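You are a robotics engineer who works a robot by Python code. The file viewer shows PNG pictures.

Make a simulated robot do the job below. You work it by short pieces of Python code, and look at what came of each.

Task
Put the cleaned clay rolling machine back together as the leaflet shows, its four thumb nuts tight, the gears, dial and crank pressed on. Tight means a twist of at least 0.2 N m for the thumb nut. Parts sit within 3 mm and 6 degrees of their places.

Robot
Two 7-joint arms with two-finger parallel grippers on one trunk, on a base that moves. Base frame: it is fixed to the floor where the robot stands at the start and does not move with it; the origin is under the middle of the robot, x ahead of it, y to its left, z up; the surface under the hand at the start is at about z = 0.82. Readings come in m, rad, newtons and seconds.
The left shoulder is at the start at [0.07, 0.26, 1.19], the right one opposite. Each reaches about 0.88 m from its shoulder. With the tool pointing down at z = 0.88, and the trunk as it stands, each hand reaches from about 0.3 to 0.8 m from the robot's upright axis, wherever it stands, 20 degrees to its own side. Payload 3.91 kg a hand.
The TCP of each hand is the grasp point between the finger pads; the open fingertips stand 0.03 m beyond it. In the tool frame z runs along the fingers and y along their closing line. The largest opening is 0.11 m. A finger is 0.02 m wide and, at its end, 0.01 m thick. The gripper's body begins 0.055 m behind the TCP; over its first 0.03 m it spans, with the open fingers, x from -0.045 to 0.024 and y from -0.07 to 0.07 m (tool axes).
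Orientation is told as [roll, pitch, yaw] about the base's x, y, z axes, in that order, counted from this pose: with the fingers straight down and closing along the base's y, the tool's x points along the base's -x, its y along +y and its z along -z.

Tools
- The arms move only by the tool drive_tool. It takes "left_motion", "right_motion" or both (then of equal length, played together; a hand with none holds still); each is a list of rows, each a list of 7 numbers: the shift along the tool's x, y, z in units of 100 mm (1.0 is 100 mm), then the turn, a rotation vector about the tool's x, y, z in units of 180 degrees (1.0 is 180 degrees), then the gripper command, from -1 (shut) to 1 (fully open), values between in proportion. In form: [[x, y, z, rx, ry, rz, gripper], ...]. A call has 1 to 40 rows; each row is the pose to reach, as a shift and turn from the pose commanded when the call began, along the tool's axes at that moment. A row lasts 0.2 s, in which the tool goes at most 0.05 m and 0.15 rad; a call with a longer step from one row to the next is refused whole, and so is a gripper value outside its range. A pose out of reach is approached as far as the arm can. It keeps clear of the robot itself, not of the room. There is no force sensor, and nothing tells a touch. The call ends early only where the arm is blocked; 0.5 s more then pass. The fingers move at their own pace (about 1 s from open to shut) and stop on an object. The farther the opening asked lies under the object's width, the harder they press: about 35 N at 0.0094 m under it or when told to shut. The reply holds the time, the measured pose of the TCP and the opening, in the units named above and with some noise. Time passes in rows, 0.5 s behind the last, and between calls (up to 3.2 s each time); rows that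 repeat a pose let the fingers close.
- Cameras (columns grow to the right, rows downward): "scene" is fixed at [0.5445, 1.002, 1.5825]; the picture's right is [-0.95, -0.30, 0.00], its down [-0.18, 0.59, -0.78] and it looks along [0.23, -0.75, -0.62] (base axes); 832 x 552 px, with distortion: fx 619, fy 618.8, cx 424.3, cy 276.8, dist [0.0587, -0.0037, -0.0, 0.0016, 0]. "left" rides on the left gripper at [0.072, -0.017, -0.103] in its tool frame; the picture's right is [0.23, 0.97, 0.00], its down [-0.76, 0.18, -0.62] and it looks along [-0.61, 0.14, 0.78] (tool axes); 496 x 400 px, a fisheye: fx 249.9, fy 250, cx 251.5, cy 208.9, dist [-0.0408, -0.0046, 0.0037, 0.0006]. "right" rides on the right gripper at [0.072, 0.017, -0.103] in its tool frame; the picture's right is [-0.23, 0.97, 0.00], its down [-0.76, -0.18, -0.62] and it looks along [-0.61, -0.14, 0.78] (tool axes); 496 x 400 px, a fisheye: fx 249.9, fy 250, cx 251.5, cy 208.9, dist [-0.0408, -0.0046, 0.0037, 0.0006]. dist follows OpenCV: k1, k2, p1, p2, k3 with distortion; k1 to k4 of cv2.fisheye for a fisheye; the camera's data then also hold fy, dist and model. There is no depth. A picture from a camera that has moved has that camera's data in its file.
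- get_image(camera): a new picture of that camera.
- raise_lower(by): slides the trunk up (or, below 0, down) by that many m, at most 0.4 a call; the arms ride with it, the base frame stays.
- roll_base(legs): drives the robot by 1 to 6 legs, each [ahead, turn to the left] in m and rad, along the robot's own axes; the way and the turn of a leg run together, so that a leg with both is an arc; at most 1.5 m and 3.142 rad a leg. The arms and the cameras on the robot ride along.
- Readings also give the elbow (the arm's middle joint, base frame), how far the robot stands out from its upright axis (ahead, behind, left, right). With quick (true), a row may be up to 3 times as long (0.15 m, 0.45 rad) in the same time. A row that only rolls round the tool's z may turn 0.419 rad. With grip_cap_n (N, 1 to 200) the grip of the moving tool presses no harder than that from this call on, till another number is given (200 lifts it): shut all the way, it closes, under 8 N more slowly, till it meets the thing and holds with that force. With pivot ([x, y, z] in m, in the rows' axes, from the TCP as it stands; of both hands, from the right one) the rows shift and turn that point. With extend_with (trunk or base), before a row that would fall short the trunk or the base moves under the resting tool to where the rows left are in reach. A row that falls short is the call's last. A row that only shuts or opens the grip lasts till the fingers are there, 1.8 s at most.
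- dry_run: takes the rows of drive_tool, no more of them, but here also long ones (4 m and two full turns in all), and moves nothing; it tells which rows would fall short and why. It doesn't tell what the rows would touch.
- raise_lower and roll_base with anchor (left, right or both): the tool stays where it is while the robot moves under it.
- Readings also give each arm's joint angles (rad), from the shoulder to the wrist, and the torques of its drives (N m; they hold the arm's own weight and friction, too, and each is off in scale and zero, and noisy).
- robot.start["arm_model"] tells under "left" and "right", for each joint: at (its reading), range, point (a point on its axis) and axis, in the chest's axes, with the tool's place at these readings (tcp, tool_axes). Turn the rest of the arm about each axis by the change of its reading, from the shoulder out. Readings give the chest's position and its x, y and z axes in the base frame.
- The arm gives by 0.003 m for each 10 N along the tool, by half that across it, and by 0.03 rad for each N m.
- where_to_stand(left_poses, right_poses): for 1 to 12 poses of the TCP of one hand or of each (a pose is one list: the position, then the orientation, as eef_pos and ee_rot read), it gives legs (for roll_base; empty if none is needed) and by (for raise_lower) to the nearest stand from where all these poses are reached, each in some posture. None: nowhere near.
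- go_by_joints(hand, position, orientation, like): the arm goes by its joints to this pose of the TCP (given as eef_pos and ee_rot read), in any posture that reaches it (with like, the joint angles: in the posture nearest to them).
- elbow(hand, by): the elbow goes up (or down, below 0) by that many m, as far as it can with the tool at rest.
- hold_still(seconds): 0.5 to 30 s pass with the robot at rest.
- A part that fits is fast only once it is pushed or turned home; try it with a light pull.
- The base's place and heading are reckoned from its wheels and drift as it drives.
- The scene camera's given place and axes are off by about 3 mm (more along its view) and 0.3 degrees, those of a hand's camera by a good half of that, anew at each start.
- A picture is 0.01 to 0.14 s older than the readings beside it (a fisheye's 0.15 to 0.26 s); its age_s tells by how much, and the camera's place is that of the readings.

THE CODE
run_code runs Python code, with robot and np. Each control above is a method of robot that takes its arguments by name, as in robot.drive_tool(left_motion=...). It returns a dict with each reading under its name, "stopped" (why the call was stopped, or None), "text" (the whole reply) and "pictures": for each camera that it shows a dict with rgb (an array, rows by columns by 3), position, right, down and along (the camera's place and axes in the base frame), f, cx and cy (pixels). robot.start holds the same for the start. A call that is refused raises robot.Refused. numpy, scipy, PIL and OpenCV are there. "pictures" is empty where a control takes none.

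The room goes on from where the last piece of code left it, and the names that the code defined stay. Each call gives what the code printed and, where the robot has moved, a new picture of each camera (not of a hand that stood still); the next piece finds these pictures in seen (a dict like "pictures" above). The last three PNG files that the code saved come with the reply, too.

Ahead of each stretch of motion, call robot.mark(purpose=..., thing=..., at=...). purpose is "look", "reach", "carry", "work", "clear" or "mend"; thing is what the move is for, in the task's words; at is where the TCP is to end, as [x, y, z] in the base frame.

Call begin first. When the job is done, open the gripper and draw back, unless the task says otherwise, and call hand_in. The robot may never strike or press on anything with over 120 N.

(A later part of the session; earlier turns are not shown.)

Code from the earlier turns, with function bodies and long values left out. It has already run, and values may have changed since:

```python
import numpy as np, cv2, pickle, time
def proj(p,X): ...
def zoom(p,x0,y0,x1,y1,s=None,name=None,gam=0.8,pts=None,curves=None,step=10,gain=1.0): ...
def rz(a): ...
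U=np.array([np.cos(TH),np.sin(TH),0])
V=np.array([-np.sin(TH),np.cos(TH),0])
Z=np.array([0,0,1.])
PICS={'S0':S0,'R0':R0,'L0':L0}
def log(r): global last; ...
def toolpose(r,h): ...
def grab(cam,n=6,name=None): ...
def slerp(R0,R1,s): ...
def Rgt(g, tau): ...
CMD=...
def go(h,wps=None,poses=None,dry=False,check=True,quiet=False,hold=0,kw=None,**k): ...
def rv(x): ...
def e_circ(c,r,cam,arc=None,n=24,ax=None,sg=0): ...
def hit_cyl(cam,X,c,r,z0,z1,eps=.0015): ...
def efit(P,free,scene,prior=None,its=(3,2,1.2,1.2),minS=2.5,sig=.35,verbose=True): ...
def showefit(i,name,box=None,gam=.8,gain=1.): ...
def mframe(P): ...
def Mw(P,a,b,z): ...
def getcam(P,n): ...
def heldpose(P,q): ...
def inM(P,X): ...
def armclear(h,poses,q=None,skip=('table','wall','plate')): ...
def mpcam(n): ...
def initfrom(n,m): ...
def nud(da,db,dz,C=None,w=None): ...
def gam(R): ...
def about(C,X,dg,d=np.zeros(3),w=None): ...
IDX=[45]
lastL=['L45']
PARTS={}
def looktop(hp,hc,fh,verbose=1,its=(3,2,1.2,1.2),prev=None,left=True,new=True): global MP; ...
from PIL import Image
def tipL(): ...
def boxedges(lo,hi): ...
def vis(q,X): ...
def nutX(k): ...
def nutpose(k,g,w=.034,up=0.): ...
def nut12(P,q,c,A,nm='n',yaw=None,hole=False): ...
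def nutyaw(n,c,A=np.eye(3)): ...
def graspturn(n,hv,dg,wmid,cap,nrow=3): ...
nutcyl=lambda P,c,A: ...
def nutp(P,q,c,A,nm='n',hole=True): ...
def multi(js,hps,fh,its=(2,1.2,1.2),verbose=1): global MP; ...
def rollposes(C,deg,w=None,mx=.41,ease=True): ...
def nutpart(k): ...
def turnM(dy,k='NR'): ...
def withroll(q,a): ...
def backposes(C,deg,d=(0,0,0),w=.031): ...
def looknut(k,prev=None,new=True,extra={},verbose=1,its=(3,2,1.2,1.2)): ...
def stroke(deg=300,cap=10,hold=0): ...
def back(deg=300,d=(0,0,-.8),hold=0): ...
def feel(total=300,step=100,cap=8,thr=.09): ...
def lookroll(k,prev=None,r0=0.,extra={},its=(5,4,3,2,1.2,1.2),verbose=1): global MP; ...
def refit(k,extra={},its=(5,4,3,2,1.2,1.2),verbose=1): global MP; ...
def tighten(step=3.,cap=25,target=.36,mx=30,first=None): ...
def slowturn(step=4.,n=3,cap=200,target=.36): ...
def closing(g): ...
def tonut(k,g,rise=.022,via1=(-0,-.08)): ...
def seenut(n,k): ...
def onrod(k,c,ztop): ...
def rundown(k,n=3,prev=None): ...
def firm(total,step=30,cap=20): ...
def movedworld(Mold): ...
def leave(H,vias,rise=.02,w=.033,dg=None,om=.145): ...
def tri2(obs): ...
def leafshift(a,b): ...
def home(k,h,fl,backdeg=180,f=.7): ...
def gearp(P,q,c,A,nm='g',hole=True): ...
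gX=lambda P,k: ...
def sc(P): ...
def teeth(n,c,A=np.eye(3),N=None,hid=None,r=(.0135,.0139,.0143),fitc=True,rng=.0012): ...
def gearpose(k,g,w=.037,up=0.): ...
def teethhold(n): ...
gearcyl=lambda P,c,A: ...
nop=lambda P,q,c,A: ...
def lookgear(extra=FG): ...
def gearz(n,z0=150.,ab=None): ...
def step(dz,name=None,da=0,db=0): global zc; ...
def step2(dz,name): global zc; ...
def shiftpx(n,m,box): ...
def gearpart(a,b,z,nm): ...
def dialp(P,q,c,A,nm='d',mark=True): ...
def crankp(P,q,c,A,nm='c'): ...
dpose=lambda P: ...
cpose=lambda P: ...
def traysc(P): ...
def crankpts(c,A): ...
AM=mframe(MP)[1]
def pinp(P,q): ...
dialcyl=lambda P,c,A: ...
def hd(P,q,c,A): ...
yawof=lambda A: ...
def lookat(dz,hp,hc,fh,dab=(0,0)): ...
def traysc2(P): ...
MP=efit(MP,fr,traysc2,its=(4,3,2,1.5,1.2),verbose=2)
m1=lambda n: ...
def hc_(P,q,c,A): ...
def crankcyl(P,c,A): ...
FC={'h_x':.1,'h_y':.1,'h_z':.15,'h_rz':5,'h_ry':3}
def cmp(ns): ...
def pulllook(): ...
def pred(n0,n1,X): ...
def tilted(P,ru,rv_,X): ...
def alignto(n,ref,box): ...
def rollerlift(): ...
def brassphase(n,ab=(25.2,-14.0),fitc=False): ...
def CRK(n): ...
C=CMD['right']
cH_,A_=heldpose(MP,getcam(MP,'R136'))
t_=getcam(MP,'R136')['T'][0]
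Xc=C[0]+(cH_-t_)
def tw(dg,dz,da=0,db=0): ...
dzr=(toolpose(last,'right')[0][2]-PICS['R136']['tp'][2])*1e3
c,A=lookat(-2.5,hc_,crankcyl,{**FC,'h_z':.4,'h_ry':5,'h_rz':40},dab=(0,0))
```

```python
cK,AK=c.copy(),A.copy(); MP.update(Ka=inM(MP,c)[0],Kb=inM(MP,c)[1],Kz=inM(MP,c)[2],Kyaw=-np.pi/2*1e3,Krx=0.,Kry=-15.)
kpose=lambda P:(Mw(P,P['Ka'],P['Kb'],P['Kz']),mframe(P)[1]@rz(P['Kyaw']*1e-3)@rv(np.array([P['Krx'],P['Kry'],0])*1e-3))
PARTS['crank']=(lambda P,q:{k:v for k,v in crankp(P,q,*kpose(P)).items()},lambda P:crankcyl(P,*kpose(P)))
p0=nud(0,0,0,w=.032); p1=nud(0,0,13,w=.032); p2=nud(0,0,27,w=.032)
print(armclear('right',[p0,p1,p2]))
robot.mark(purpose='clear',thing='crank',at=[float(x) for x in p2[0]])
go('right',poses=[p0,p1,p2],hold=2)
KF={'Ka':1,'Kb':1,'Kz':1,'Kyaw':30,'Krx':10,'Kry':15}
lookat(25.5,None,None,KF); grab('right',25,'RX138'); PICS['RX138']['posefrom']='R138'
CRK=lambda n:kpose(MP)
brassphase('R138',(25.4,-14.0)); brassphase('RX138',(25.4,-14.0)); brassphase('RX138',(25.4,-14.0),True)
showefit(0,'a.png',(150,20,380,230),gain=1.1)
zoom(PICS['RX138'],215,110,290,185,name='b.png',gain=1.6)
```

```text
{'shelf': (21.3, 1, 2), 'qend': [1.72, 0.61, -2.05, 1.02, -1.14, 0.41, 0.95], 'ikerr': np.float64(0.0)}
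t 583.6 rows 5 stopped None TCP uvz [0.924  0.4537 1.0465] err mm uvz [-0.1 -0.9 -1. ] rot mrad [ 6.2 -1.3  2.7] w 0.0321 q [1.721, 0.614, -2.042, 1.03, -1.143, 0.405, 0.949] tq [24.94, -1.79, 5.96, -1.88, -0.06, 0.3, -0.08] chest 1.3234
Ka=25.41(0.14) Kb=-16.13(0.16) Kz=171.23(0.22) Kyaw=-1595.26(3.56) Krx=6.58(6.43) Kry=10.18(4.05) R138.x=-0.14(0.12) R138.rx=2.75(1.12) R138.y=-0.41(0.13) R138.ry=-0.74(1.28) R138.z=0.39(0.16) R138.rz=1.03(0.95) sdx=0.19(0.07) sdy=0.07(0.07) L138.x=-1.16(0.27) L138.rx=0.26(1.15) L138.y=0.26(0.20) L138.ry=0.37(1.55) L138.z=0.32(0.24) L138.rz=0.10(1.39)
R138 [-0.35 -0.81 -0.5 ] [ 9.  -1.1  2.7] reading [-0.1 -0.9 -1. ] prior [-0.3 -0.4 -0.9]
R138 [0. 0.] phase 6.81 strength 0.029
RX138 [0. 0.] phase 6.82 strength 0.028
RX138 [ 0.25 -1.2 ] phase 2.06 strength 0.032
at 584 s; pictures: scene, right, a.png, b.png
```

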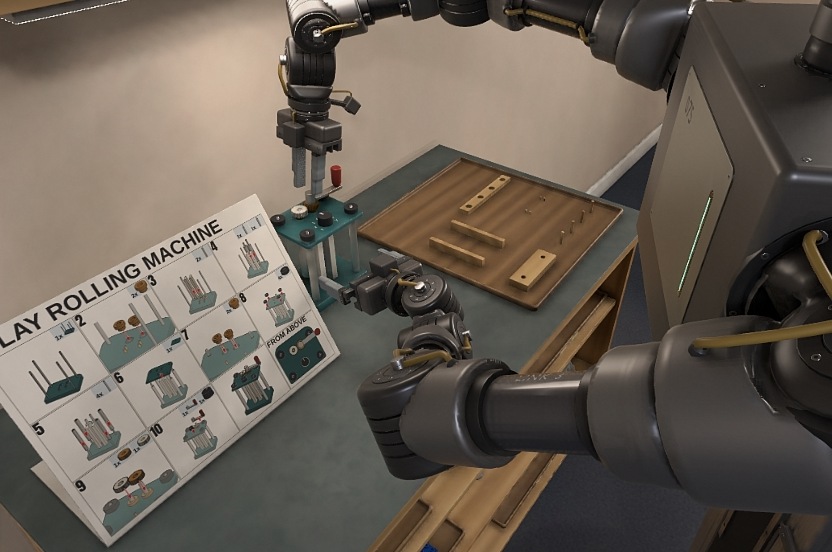

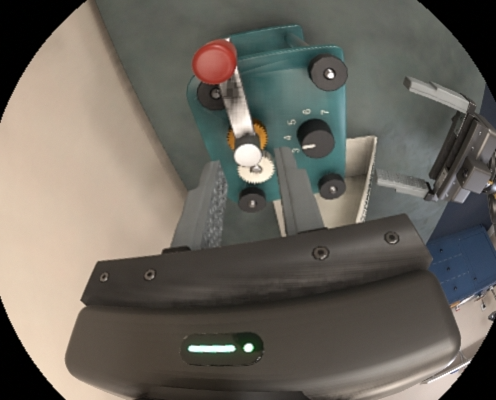

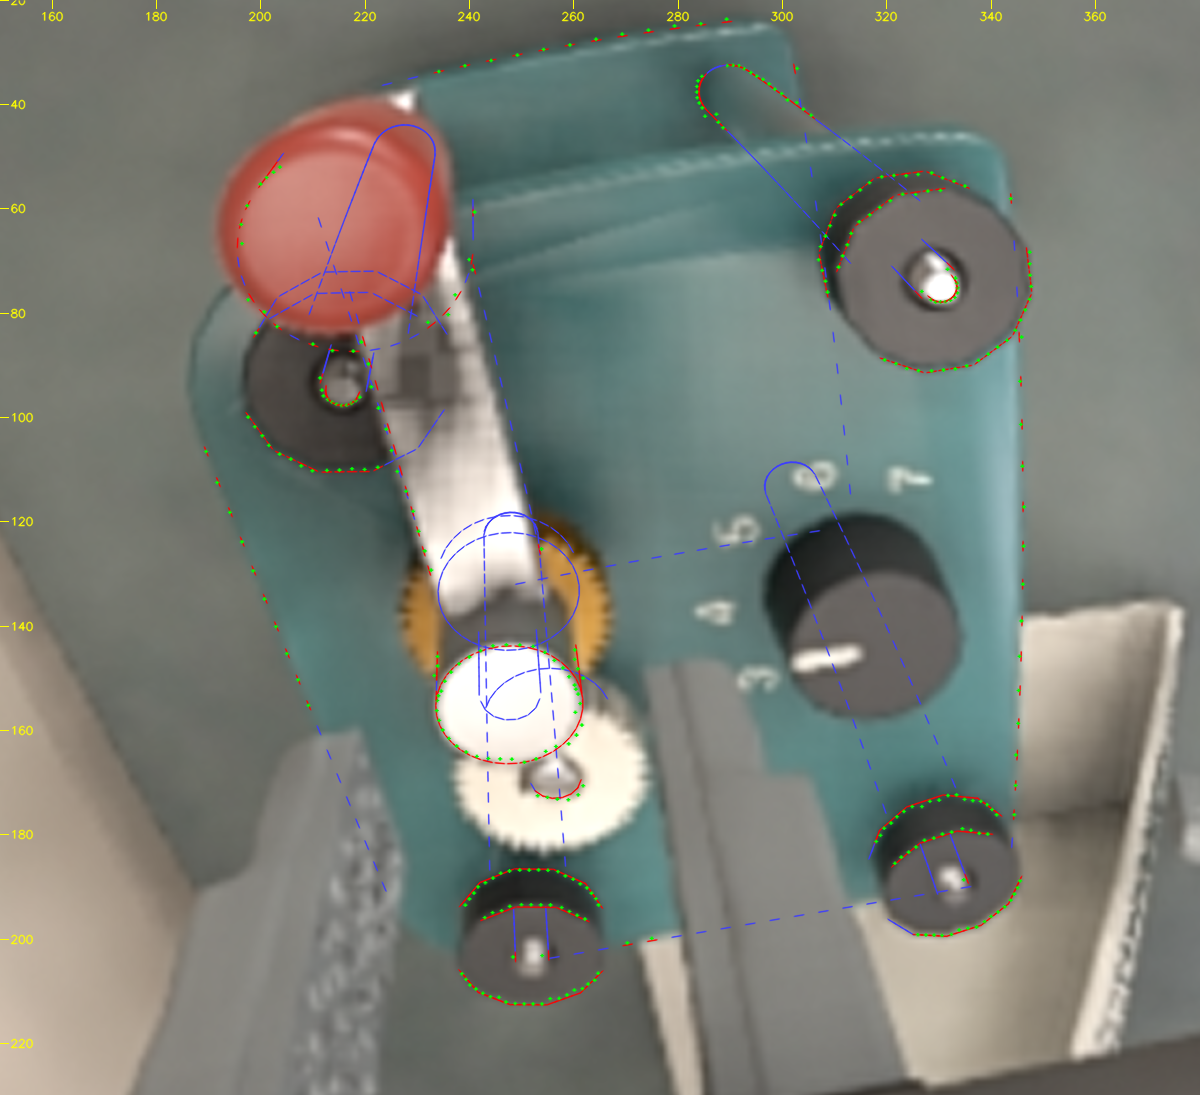

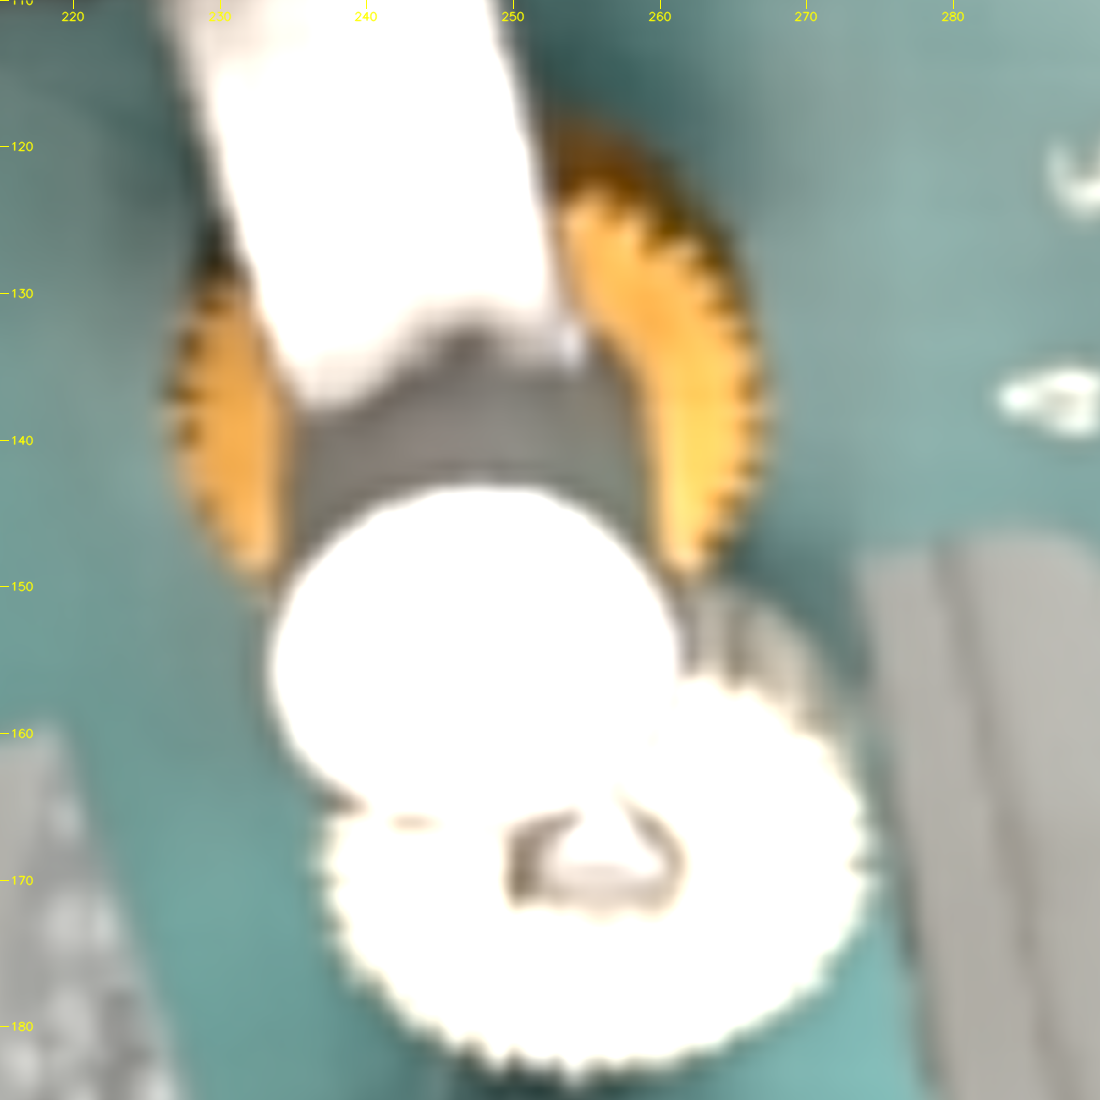

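```python
MP.update(Ka=25.5,Kb=-15.8,Kz=171.5,Kyaw=-1560.,Krx=0.,Kry=50.)
looktop(None,None,KF,new=False,its=(5,4,3,2,1.2,1.2))
showefit(0,'a.png',(180,25,300,190),gain=1.1); showefit(2,'c.png',(285,155,350,225),gain=1.2)
MP.update(Ga=25.4,Gb=-14.6)
def gsc(n):
    def sc(P):
        q=getcam(P,n); c=Mw(P,P['Ga'],P['Gb'],150.6); cy=crankcyl(P,*kpose(P))
        def hid(nm,X):
            h=np.linalg.norm(X-Mw(P,24.8,14,150.6),axis=1)<.017
            for (x,r_,z0,z1) in cy: h|=hit_cyl(q['position'],X,x,r_,z0,z1)
            return h
        return [(q,{'gtop':e_circ(c,P['gR']*1e-3,q['position'],None,160,AM)},hid)]
    return sc
MP=efit(MP,{'Ga':1,'Gb':1,'gR':.1},gsc('RX138'),its=(2,1.5,1.2),verbose=2); showefit(0,'b.png',(215,110,290,165),gain=1.3)
for b in np.arange(-15.8,-13.5,.2): brassphase('RX138',(MP['Ga'],b))
```

```text
Ka=25.31(0.15) Kb=-16.47(0.15) Kz=171.95(0.22) Kyaw=-1562.83(2.93) Krx=16.57(5.81) Kry=60.43(4.26) R138.x=-0.14(0.12) R138.rx=2.88(1.11) R138.y=-0.42(0.13) R138.ry=-0.58(1.28) R138.z=0.35(0.15) R138.rz=0.87(0.95) sdx=0.22(0.07) sdy=0.08(0.07) L138.x=-1.18(0.27) L138.rx=0.27(1.15) L138.y=0.27(0.20) L138.ry=0.25(1.55) L138.z=0.31(0.24) L138.rz=0.02(1.39)
R138 [-0.34 -0.81 -0.54] [ 9.1 -0.9  2.5] reading [-0.1 -0.9 -1. ] prior [-0.3 -0.4 -0.9]
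Ga=25.67(0.08) Gb=-15.62(0.19) gR=13.68(0.06)
   gtop:74/0.10/0.38
RX138 [0. 0.] phase 0.63 strength 0.022
RX138 [0. 0.] phase 1.37 strength 0.032
RX138 [0. 0.] phase 1.8 strength 0.039
RX138 [0. 0.] phase 2.11 strength 0.04
RX138 [0. 0.] phase 2.47 strength 0.034
RX138 [0. 0.] phase 3.05 strength 0.025
RX138 [0. 0.] phase 4.28 strength 0.017
RX138 [0. 0.] phase 5.69 strength 0.02
RX138 [0. 0.] phase 6.38 strength 0.028
RX138 [0. 0.] phase 6.75 strength 0.031
RX138 [0. 0.] phase 7.04 strength 0.029
RX138 [0. 0.] phase 7.37 strength 0.021
at 584 s; pictures: a.png, c.png, b.png
```

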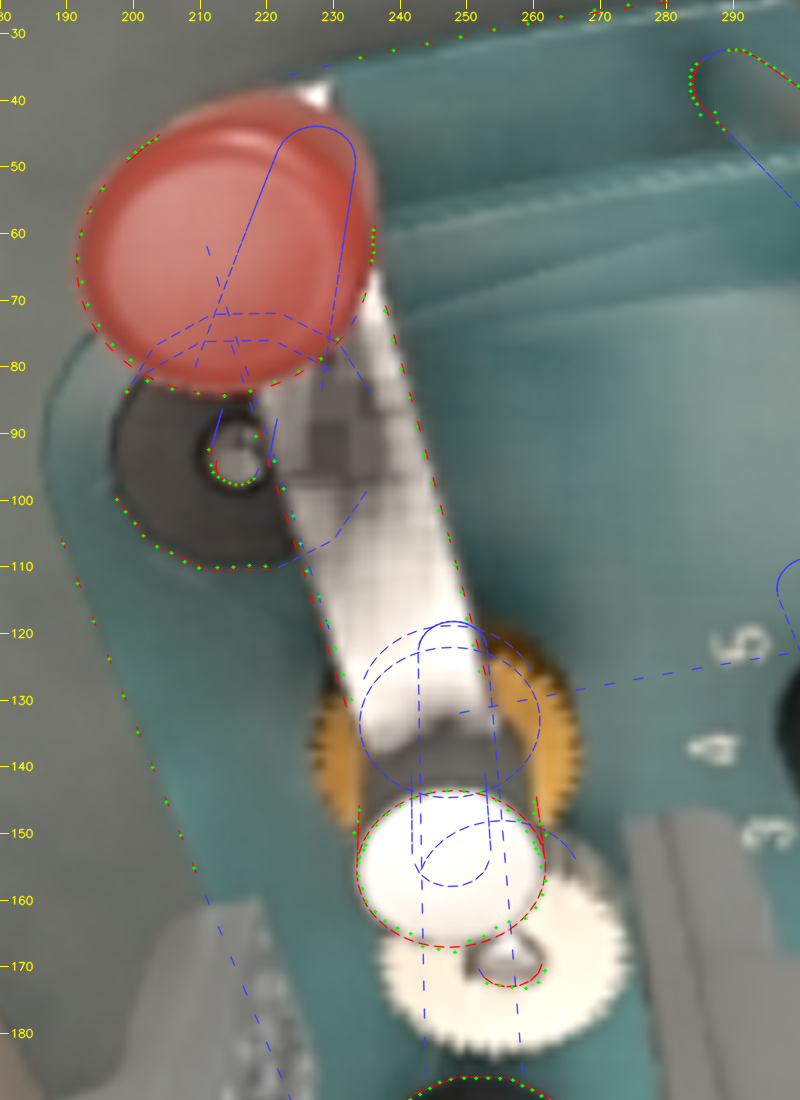

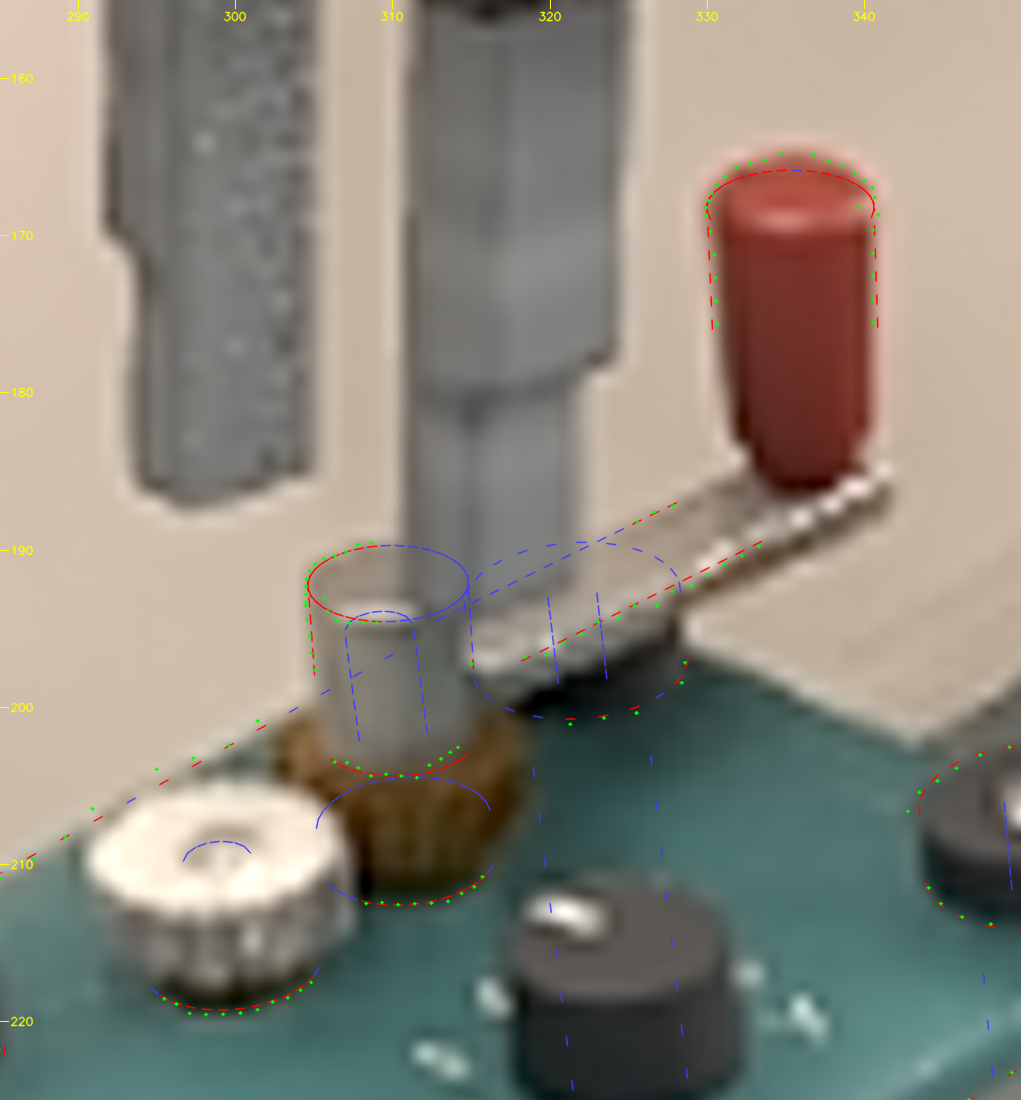

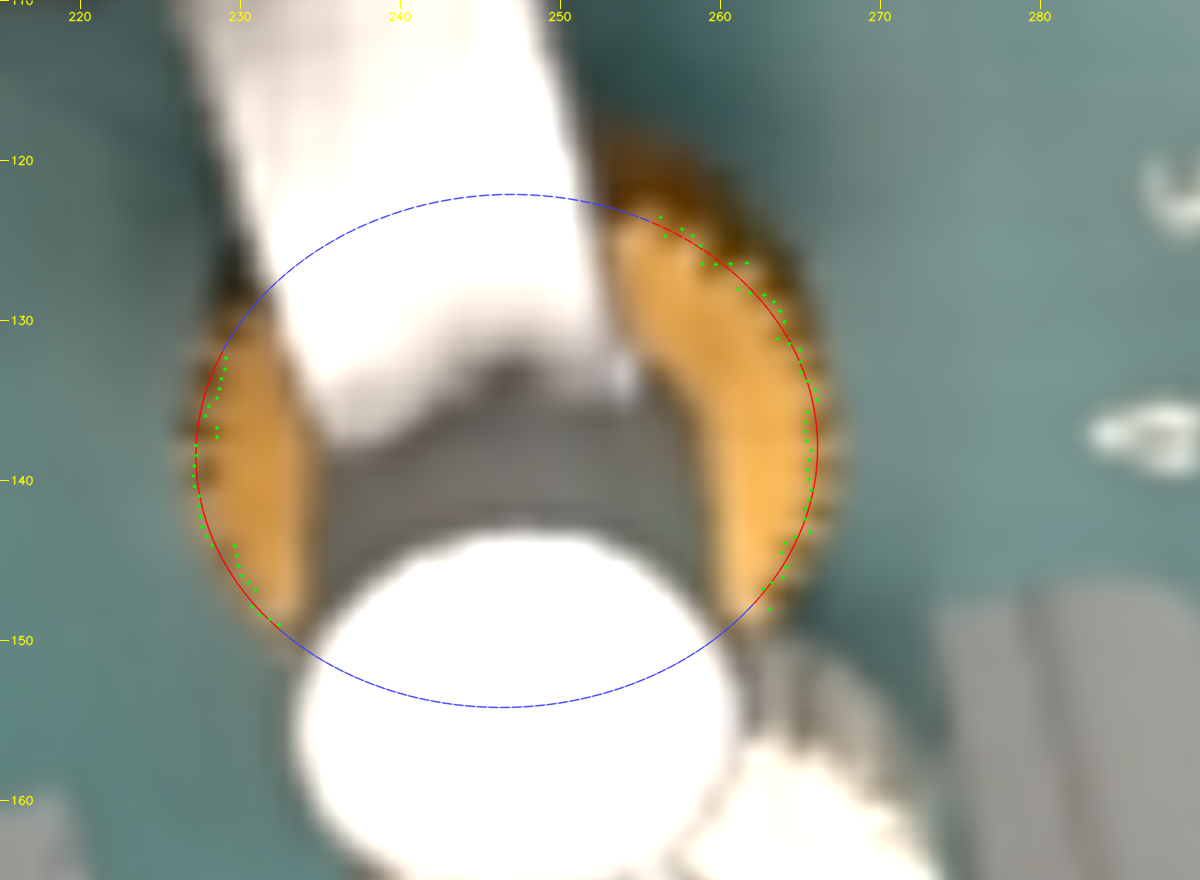

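```python
grab('scene',40,'SX138')
ns=['SP16','SP17','S125','SX138']
ims=[np.ascontiguousarray(cv2.resize(np.clip(PICS[n]['f32'][186:222,288:324]*1.6,0,255).astype(np.uint8),None,fx=11,fy=11,interpolation=cv2.INTER_CUBIC)) for n in ns]
Image.fromarray(np.hstack(ims)).save('a.png')
print(shiftpx('SP17','SX138',(306,205,320,214)),shiftpx('SP17','SX138',(300,199,306,205)),shiftpx('SP17','SX138',(290,205,304,220)))
q=getcam(MP,'S138'); X=Mw(MP,25,-14,150); print('per mm b',proj(q,X+AM[:,1]*.001)-proj(q,X),'z',proj(q,X+Z*.001)-proj(q,X),'a',proj(q,X+AM[:,0]*.001)-proj(q,X))
```

```text
[ 0.84  0.   -0.  ] [ 0.94 -0.1  -0.2 ] [0.98 0.   0.1 ]
per mm b [-0.4023  0.2287] z [-0.0632 -0.4735] a [-0.3874 -0.1807]
at 584 s; pictures: a.png
```

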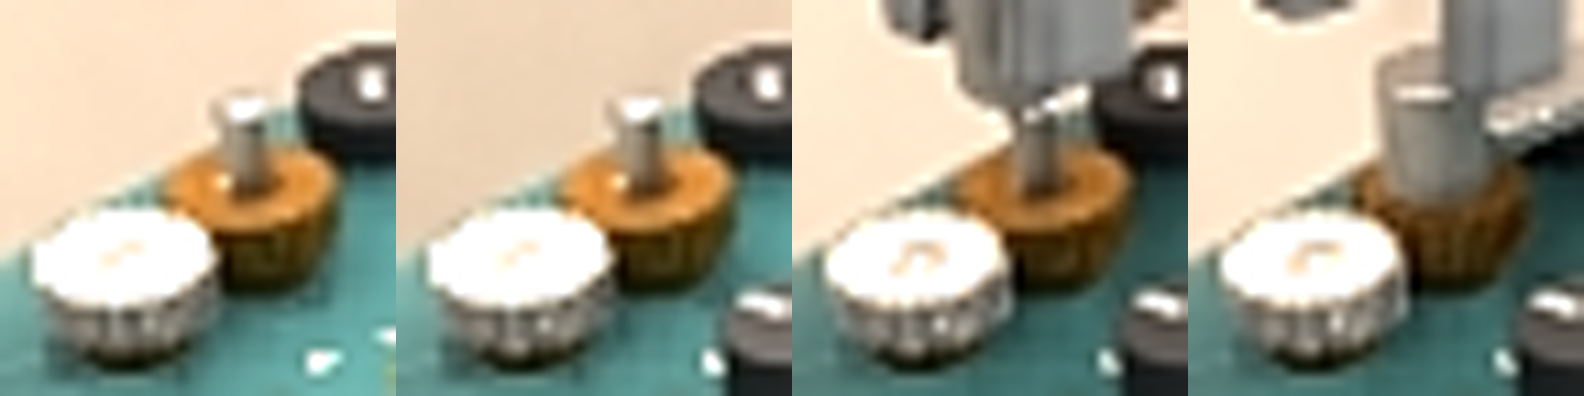

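```python
q=getcam(MP,'R138'); t_,R_=q['T']; C=CMD['right']
print('tip now',np.round(inM(MP,t_+R_@np.array([-.0006,-.0006,.031])),1),'low corner',np.round(inM(MP,t_+R_@np.array([.0095,0,.031])),1), gam(C[1]))
TIP=np.array([-.0006,-.00055,.031]); Rv_=Rgt(gam(C[1]),0)
def tippose(z,ru=0,rv_=0,da=0,db=0,w=0.):
    R=rv((U*ru+V*rv_)*1e-3)@Rv_; return (Mw(MP,25.3+da,-14.6+db,z)-R@TIP,R,w)
H=tippose(176.5,-4,0)
ps=[(C[0]+(H[0]-C[0])*s,slerp(C[1],H[1],s),w) for s,w in ((.5,.012),(1,0.))]
print(armclear('right',ps+[tippose(172)]))
for p_ in ps: print(np.round(inM(MP,p_[0]+p_[1]@np.array([.0095,0,.031])),1),np.round(inM(MP,p_[0]+p_[1]@np.array([-.0105,0,.031])),1))
print(np.round(inM(MP,C[0]+C[1]@np.array([.0095,0,.031])),1))
```

```text
tip now [ 25.3 -12.9 179. ] low corner [ 24.8 -22.8 177.2] 88.31885512131669
{'shelf': (20.7, 1, 0), 'qend': [1.72, 0.47, -2.15, 0.9, -1.24, 0.42, 0.93], 'ikerr': np.float64(0.0)}
[ 24.9 -23.5 177. ] [ 24.8  -3.6 178.7]
[ 24.8 -24.7 176.5] [ 24.7  -4.7 176.5]
[ 25.1 -22.3 177.8]
at 584 s; pictures: none, as the robot has not moved
```

```python
robot.mark(purpose='work',thing='crank',at=[float(x) for x in tippose(172)[0]])
pr=[tippose(174,-4,0)]+[tippose(172-25*s,-4-6*s,20*s,.8*s,-.4*s) for s in (.1,.35,.6,.85,1)]
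go('right',poses=ps+pr,hold=2)
j=IDX[0]+1; IDX[0]=j; grab('right',6,'R%d'%j); grab('scene',16,'S%d'%j); grab('left',4,'L%d'%j); initfrom('L%d'%j,lastL[0]); lastL[0]='L%d'%j
mpcam('R%d'%j); MP.update(Ka=25.3,Kb=-14.6,Kz=171.3,Kry=-12.,Krx=0.)
looktop(None,None,KF,new=False,its=(5,4,3,2,1.2,1.2))
q=getcam(MP,'R%d'%j); print('tip',np.round(inM(MP,q['T'][0]+q['T'][1]@TIP),2)); rollerlift()
showefit(0,'a.png',(150,20,380,230),gain=1.1); showefit(2,'c.png',(285,155,350,225),gain=1.2)
```

```text
t 585.8 rows 10 stopped None TCP uvz [0.9232 0.4614 1.0404] err mm uvz [-2.2  3.8 24.8] rot mrad [  5.1 -15.9  -3.1] w 0.0 q [1.696, 0.426, -2.166, 0.813, -1.246, 0.454, 0.895] tq [-0.79, -1.33, -2.21, 2.84, -0.3, 0.31, -0.06] chest 1.325
Ka=25.33(0.32) Kb=-14.45(0.20) Kz=171.77(0.45) Kyaw=-1575.86(6.83) Krx=9.30(7.85) Kry=-17.24(7.63) R139.x=0.44(0.12) R139.rx=2.43(1.28) R139.y=-0.93(0.13) R139.ry=-0.46(1.62) R139.z=0.02(0.19) R139.rz=1.38(0.95) sdx=0.13(0.08) sdy=0.10(0.07) L139.x=-0.09(0.28) L139.rx=-0.42(1.12) L139.y=0.27(0.20) L139.ry=0.60(1.51) L139.z=-0.20(0.24) L139.rz=0.47(1.39)
R139 [-1.91  3.1  24.92] [  7.9 -16.9  -1.4] reading [-2.2  3.8 24.8] prior [-2.6  3.8 24.9]
tip [ 24.6  -11.71 171.92]
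LT248 [45 45 45 43 37 32 33 42 53 59 59 57 59 64 70 75 85 94]
roller foot edge 7.3 (rest 7.5)
at 586 s; pictures: scene, right, left, a.png, c.png
```

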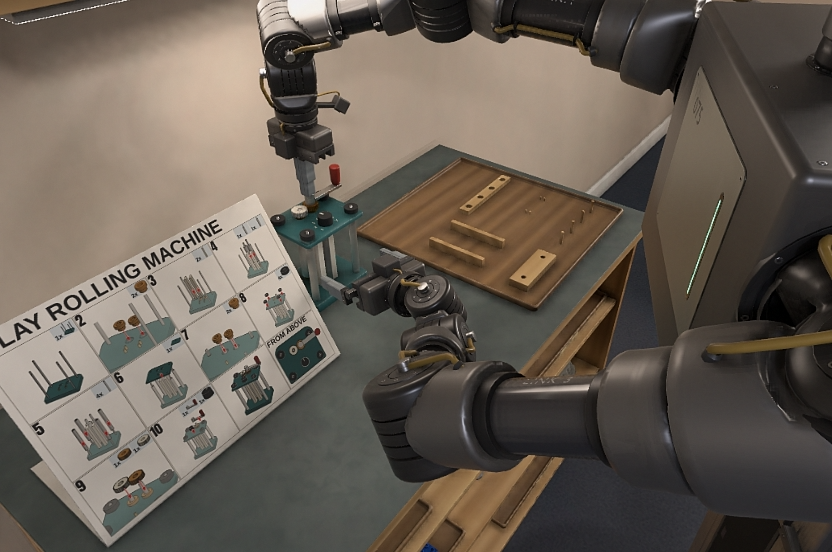

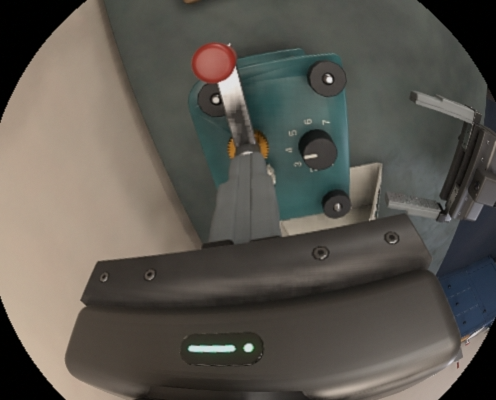

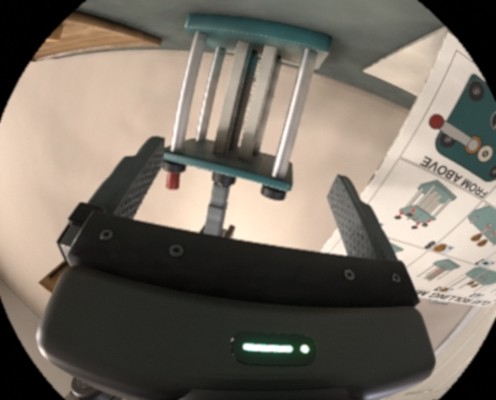

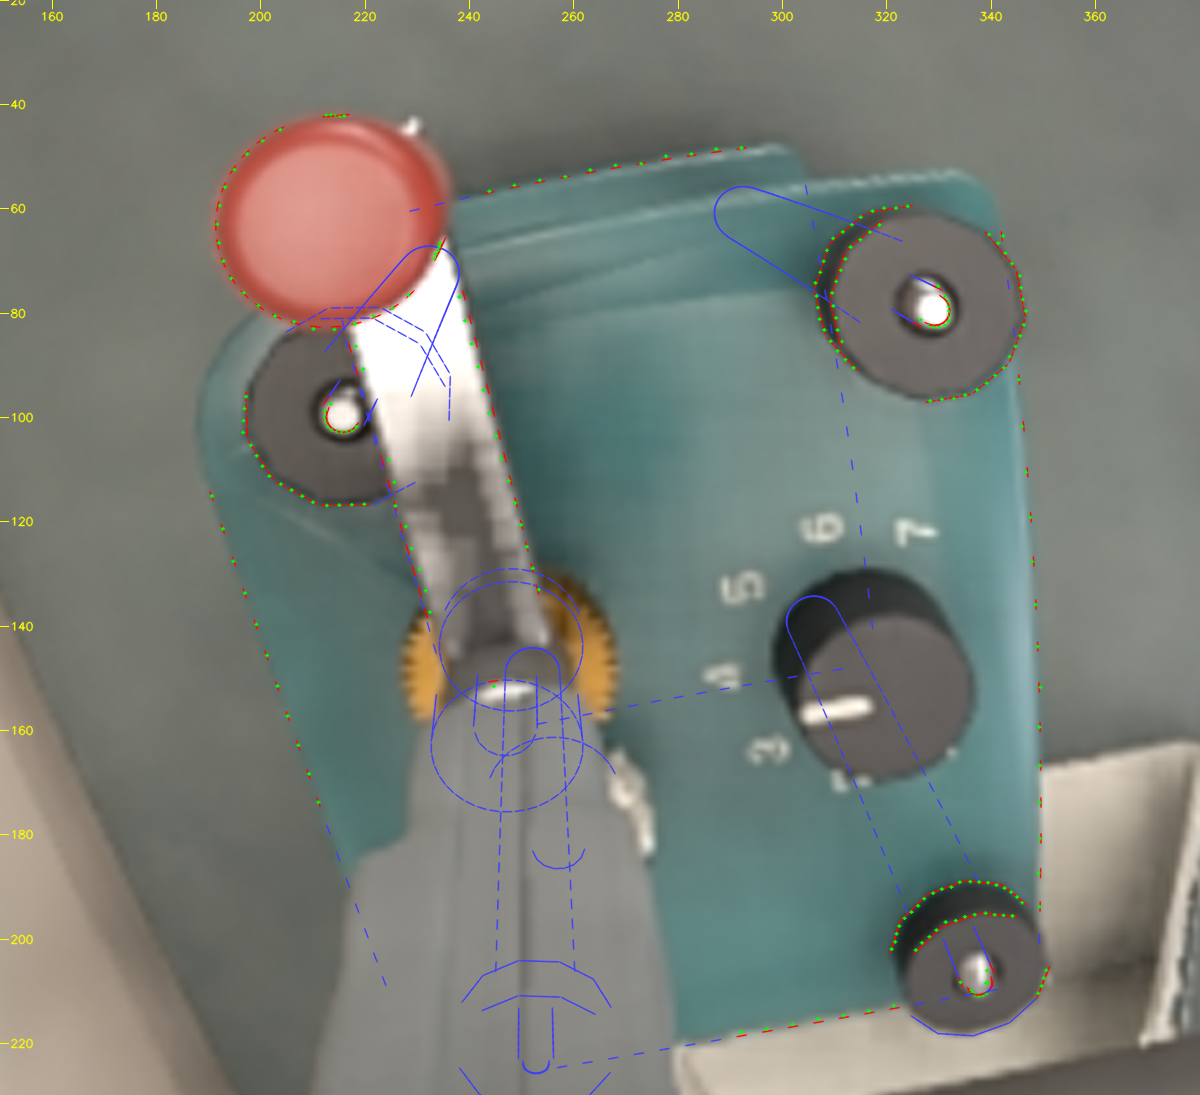

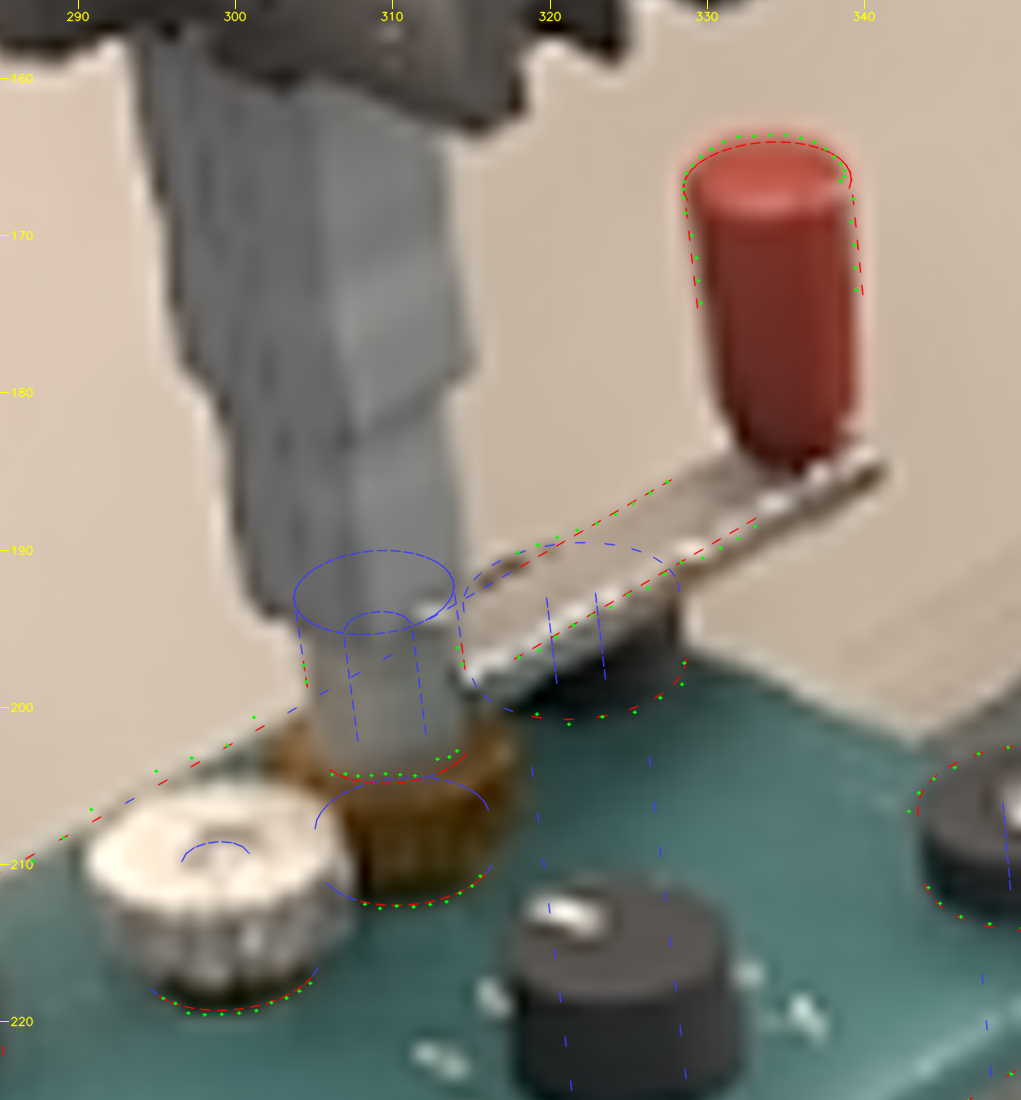

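```python
up=[tippose(172-25*s,-4-6*s,20*s,.8*s,-.4*s+1.5*(1-s)) for s in (.6,.25,0)]+[tippose(178,-4,0,0,1,w=0.),tippose(179,-4,0,0,0,w=.03)]
robot.mark(purpose='clear',thing='crank',at=[float(x) for x in up[-1][0]])
go('right',poses=up,hold=2)
j=IDX[0]+1; IDX[0]=j; grab('right',12,'R%d'%j); grab('scene',16,'S%d'%j); grab('left',4,'L%d'%j); initfrom('L%d'%j,lastL[0]); lastL[0]='L%d'%j
mpcam('R%d'%j); MP.update(Kb=-15.4,Kry=20.)
looktop(None,None,{**KF,'Kry':40,'Kb':2},new=False,its=(5,4,3,2,1.2,1.2))
showefit(0,'a.png',(150,20,380,230),gain=1.1); showefit(2,'c.png',(285,155,350,225),gain=1.2)
```

```text
t 587.3 rows 7 stopped None TCP uvz [0.9244 0.4578 1.0478] err mm uvz [ 0.4 -0.   0.2] rot mrad [ 0.2  5.1 -2.1] w 0.0301 q [1.723, 0.456, -2.138, 0.873, -1.271, 0.422, 0.913] tq [25.51, -2.18, 4.52, -2.64, -0.3, 0.13, -0.06] chest 1.324
Ka=25.14(0.14) Kb=-15.75(0.13) Kz=172.67(0.22) Kyaw=-1565.83(3.06) Krx=22.37(5.38) Kry=16.22(4.64) R140.x=0.04(0.13) R140.rx=2.47(1.29) R140.y=-0.47(0.13) R140.ry=-0.61(1.47) R140.z=0.46(0.17) R140.rz=-0.71(0.85) sdx=0.22(0.07) sdy=0.10(0.07) L140.x=-1.31(0.27) L140.rx=-0.05(1.12) L140.y=0.28(0.20) L140.ry=0.60(1.52) L140.z=0.30(0.24) L140.rz=0.10(1.38)
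R140 [ 0.54 -0.19  0.68] [ 2.6  5.1 -1.7] reading [ 0.4 -0.   0.2] prior [0.4 0.2 0.2]
at 587 s; pictures: scene, right, left, a.png, c.png
```

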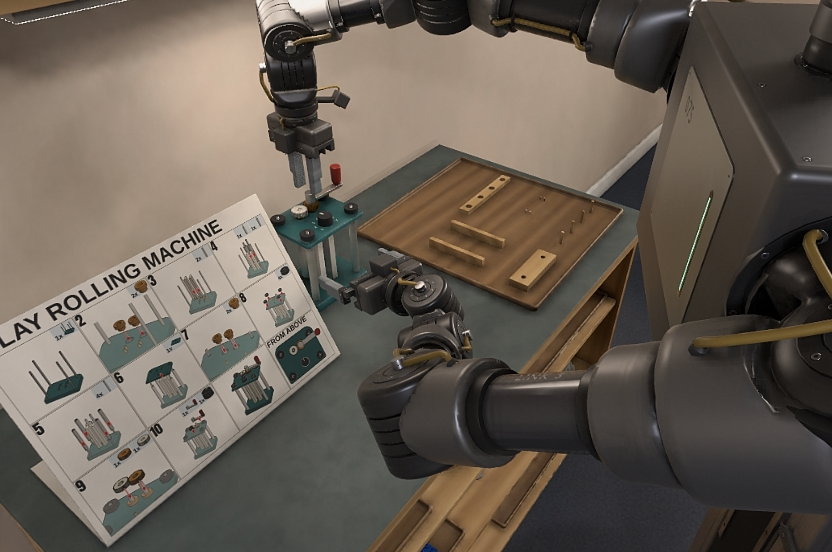

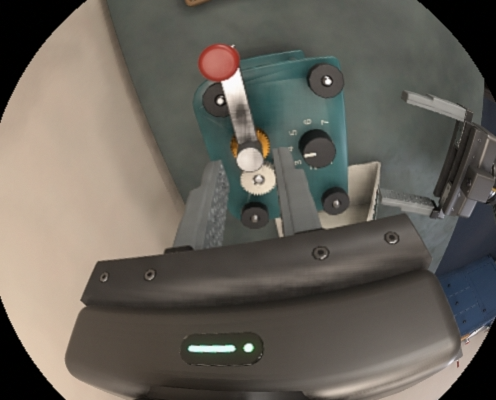

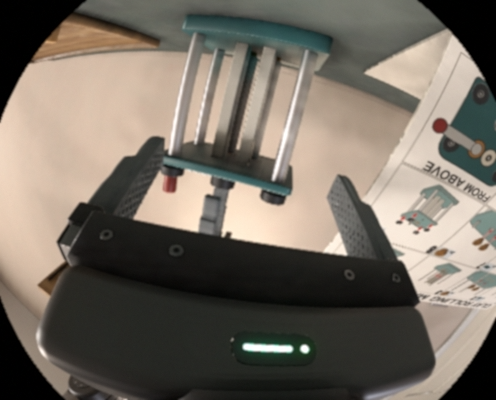

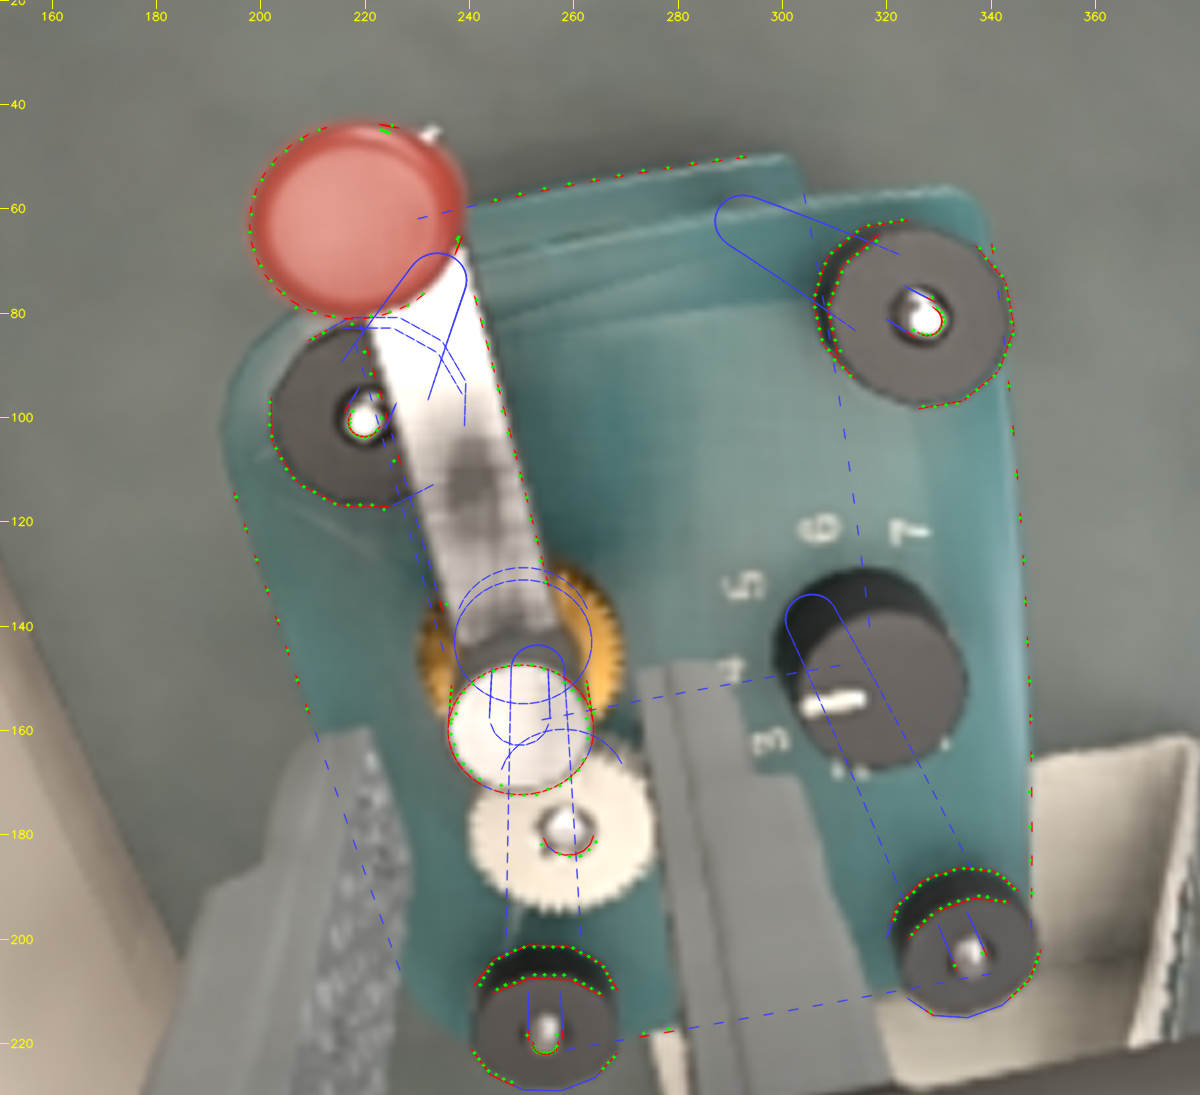

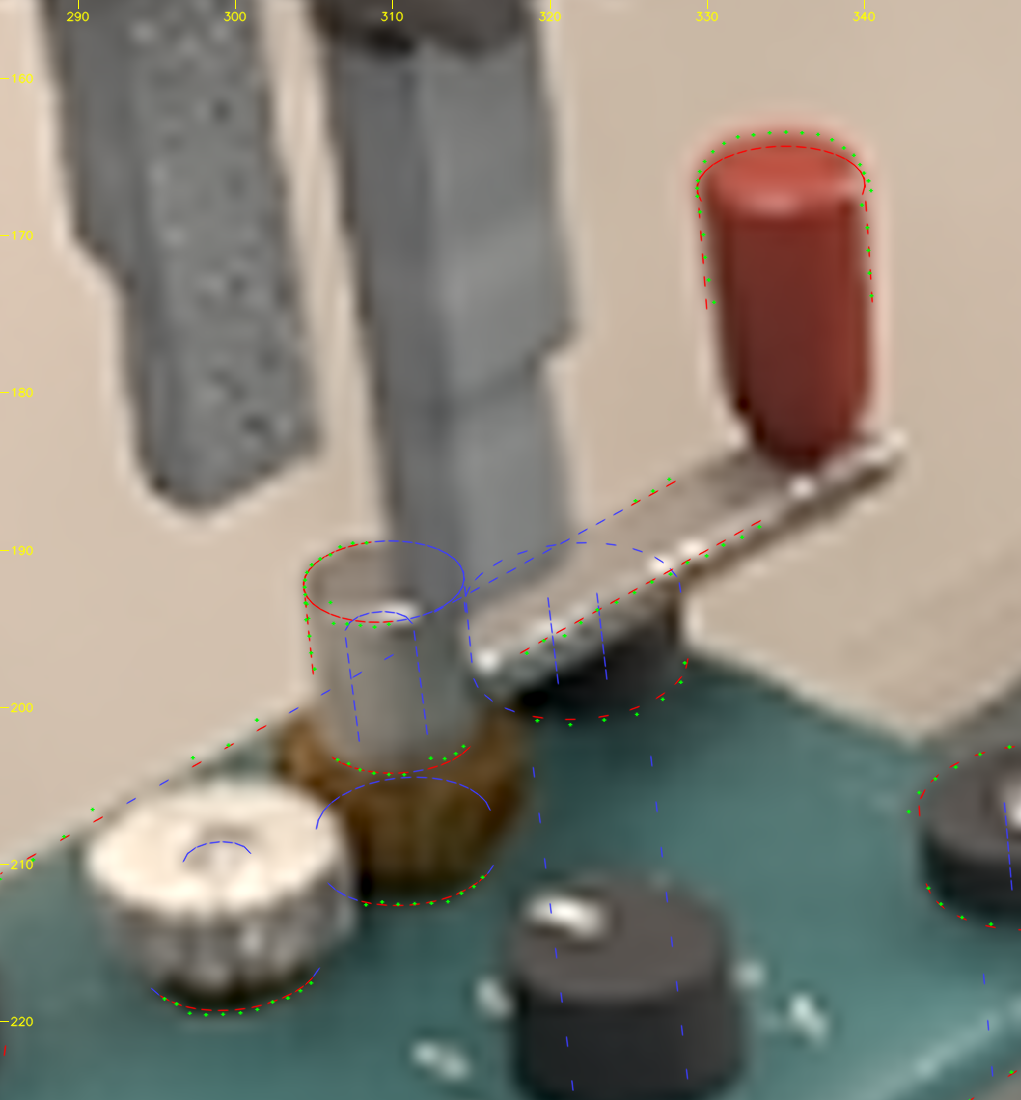

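```python
grab('left',16,'LX140'); grab('scene',40,'SX140')
for n in ['S128','S132','S137','SX138','S139','SX140']:
    print(n,'knob top vs S132',shiftpx('S132',n,(327,165,341,174))[1:], 'knob foot',shiftpx('S132',n,(329,178,344,189))[1:])
for n in ['SX138','S139','SX140']:
    print(n,'top vs S139',shiftpx('S139',n,(326,160,343,172)),'foot',shiftpx('S139',n,(329,178,344,189)),'hub foot',shiftpx('S139',n,(305,200,316,206)))
ims=[]
for n in ['L132','L138','L139','LX140']:
    o=alignto(n,'L132',(160,100,300,168)); PICS['_'+n]={'f32':o}
    ims.append(cv2.resize(np.clip(o[155:200,155:195],0,255).astype(np.uint8),None,fx=9,fy=9,interpolation=cv2.INTER_CUBIC))
    print(n,'knob',shiftpx('_L132','_'+n,(160,181,182,197)),'nut',shiftpx('_L132','_'+n,(178,168,190,180)))
for n in list(PICS):
    if n[0]=='_': PICS.pop(n)
Image.fromarray(np.hstack(ims)).save('a.png')
```

```text
S128 knob top vs S132 [-0.2 -0.2] knob foot [-0.2 -0.3]
S132 knob top vs S132 [ 0. -0.] knob foot [ 0. -0.]
S137 knob top vs S132 [-0.3  0.3] knob foot [-0.3 -0.2]
SX138 knob top vs S132 [1.4 1.2] knob foot [0.9 1.4]
S139 knob top vs S132 [ 0. -0.] knob foot [ 0.  -0.1]
SX140 knob top vs S132 [ 0.8 -0.3] knob foot [ 0.7 -0.3]
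SX138 top vs S139 [0.99 1.4  1.3 ] foot [0.97 0.8  1.4 ] hub foot [ 0.98  0.5  -0.4 ]
S139 top vs S139 [ 1.  0. -0.] foot [ 1.  0. -0.] hub foot [ 1.  0. -0.]
SX140 top vs S139 [ 1.   0.8 -0.3] foot [ 0.97  0.7  -0.3 ] hub foot [ 0.97  0.7  -0.5 ]
L132 knob [ 1.  0. -0.] nut [ 1.  0. -0.]
L138 knob [ 0.99 -1.5  -3.8 ] nut [ 0.99  0.3  -0.3 ]
L139 knob [ 1.  -0.3  2.1] nut [0.99 0.4  0.4 ]
LX140 knob [ 1.  -1.3 -0.2] nut [ 0.99  0.3  -0.1 ]
at 587 s; pictures: a.png
```

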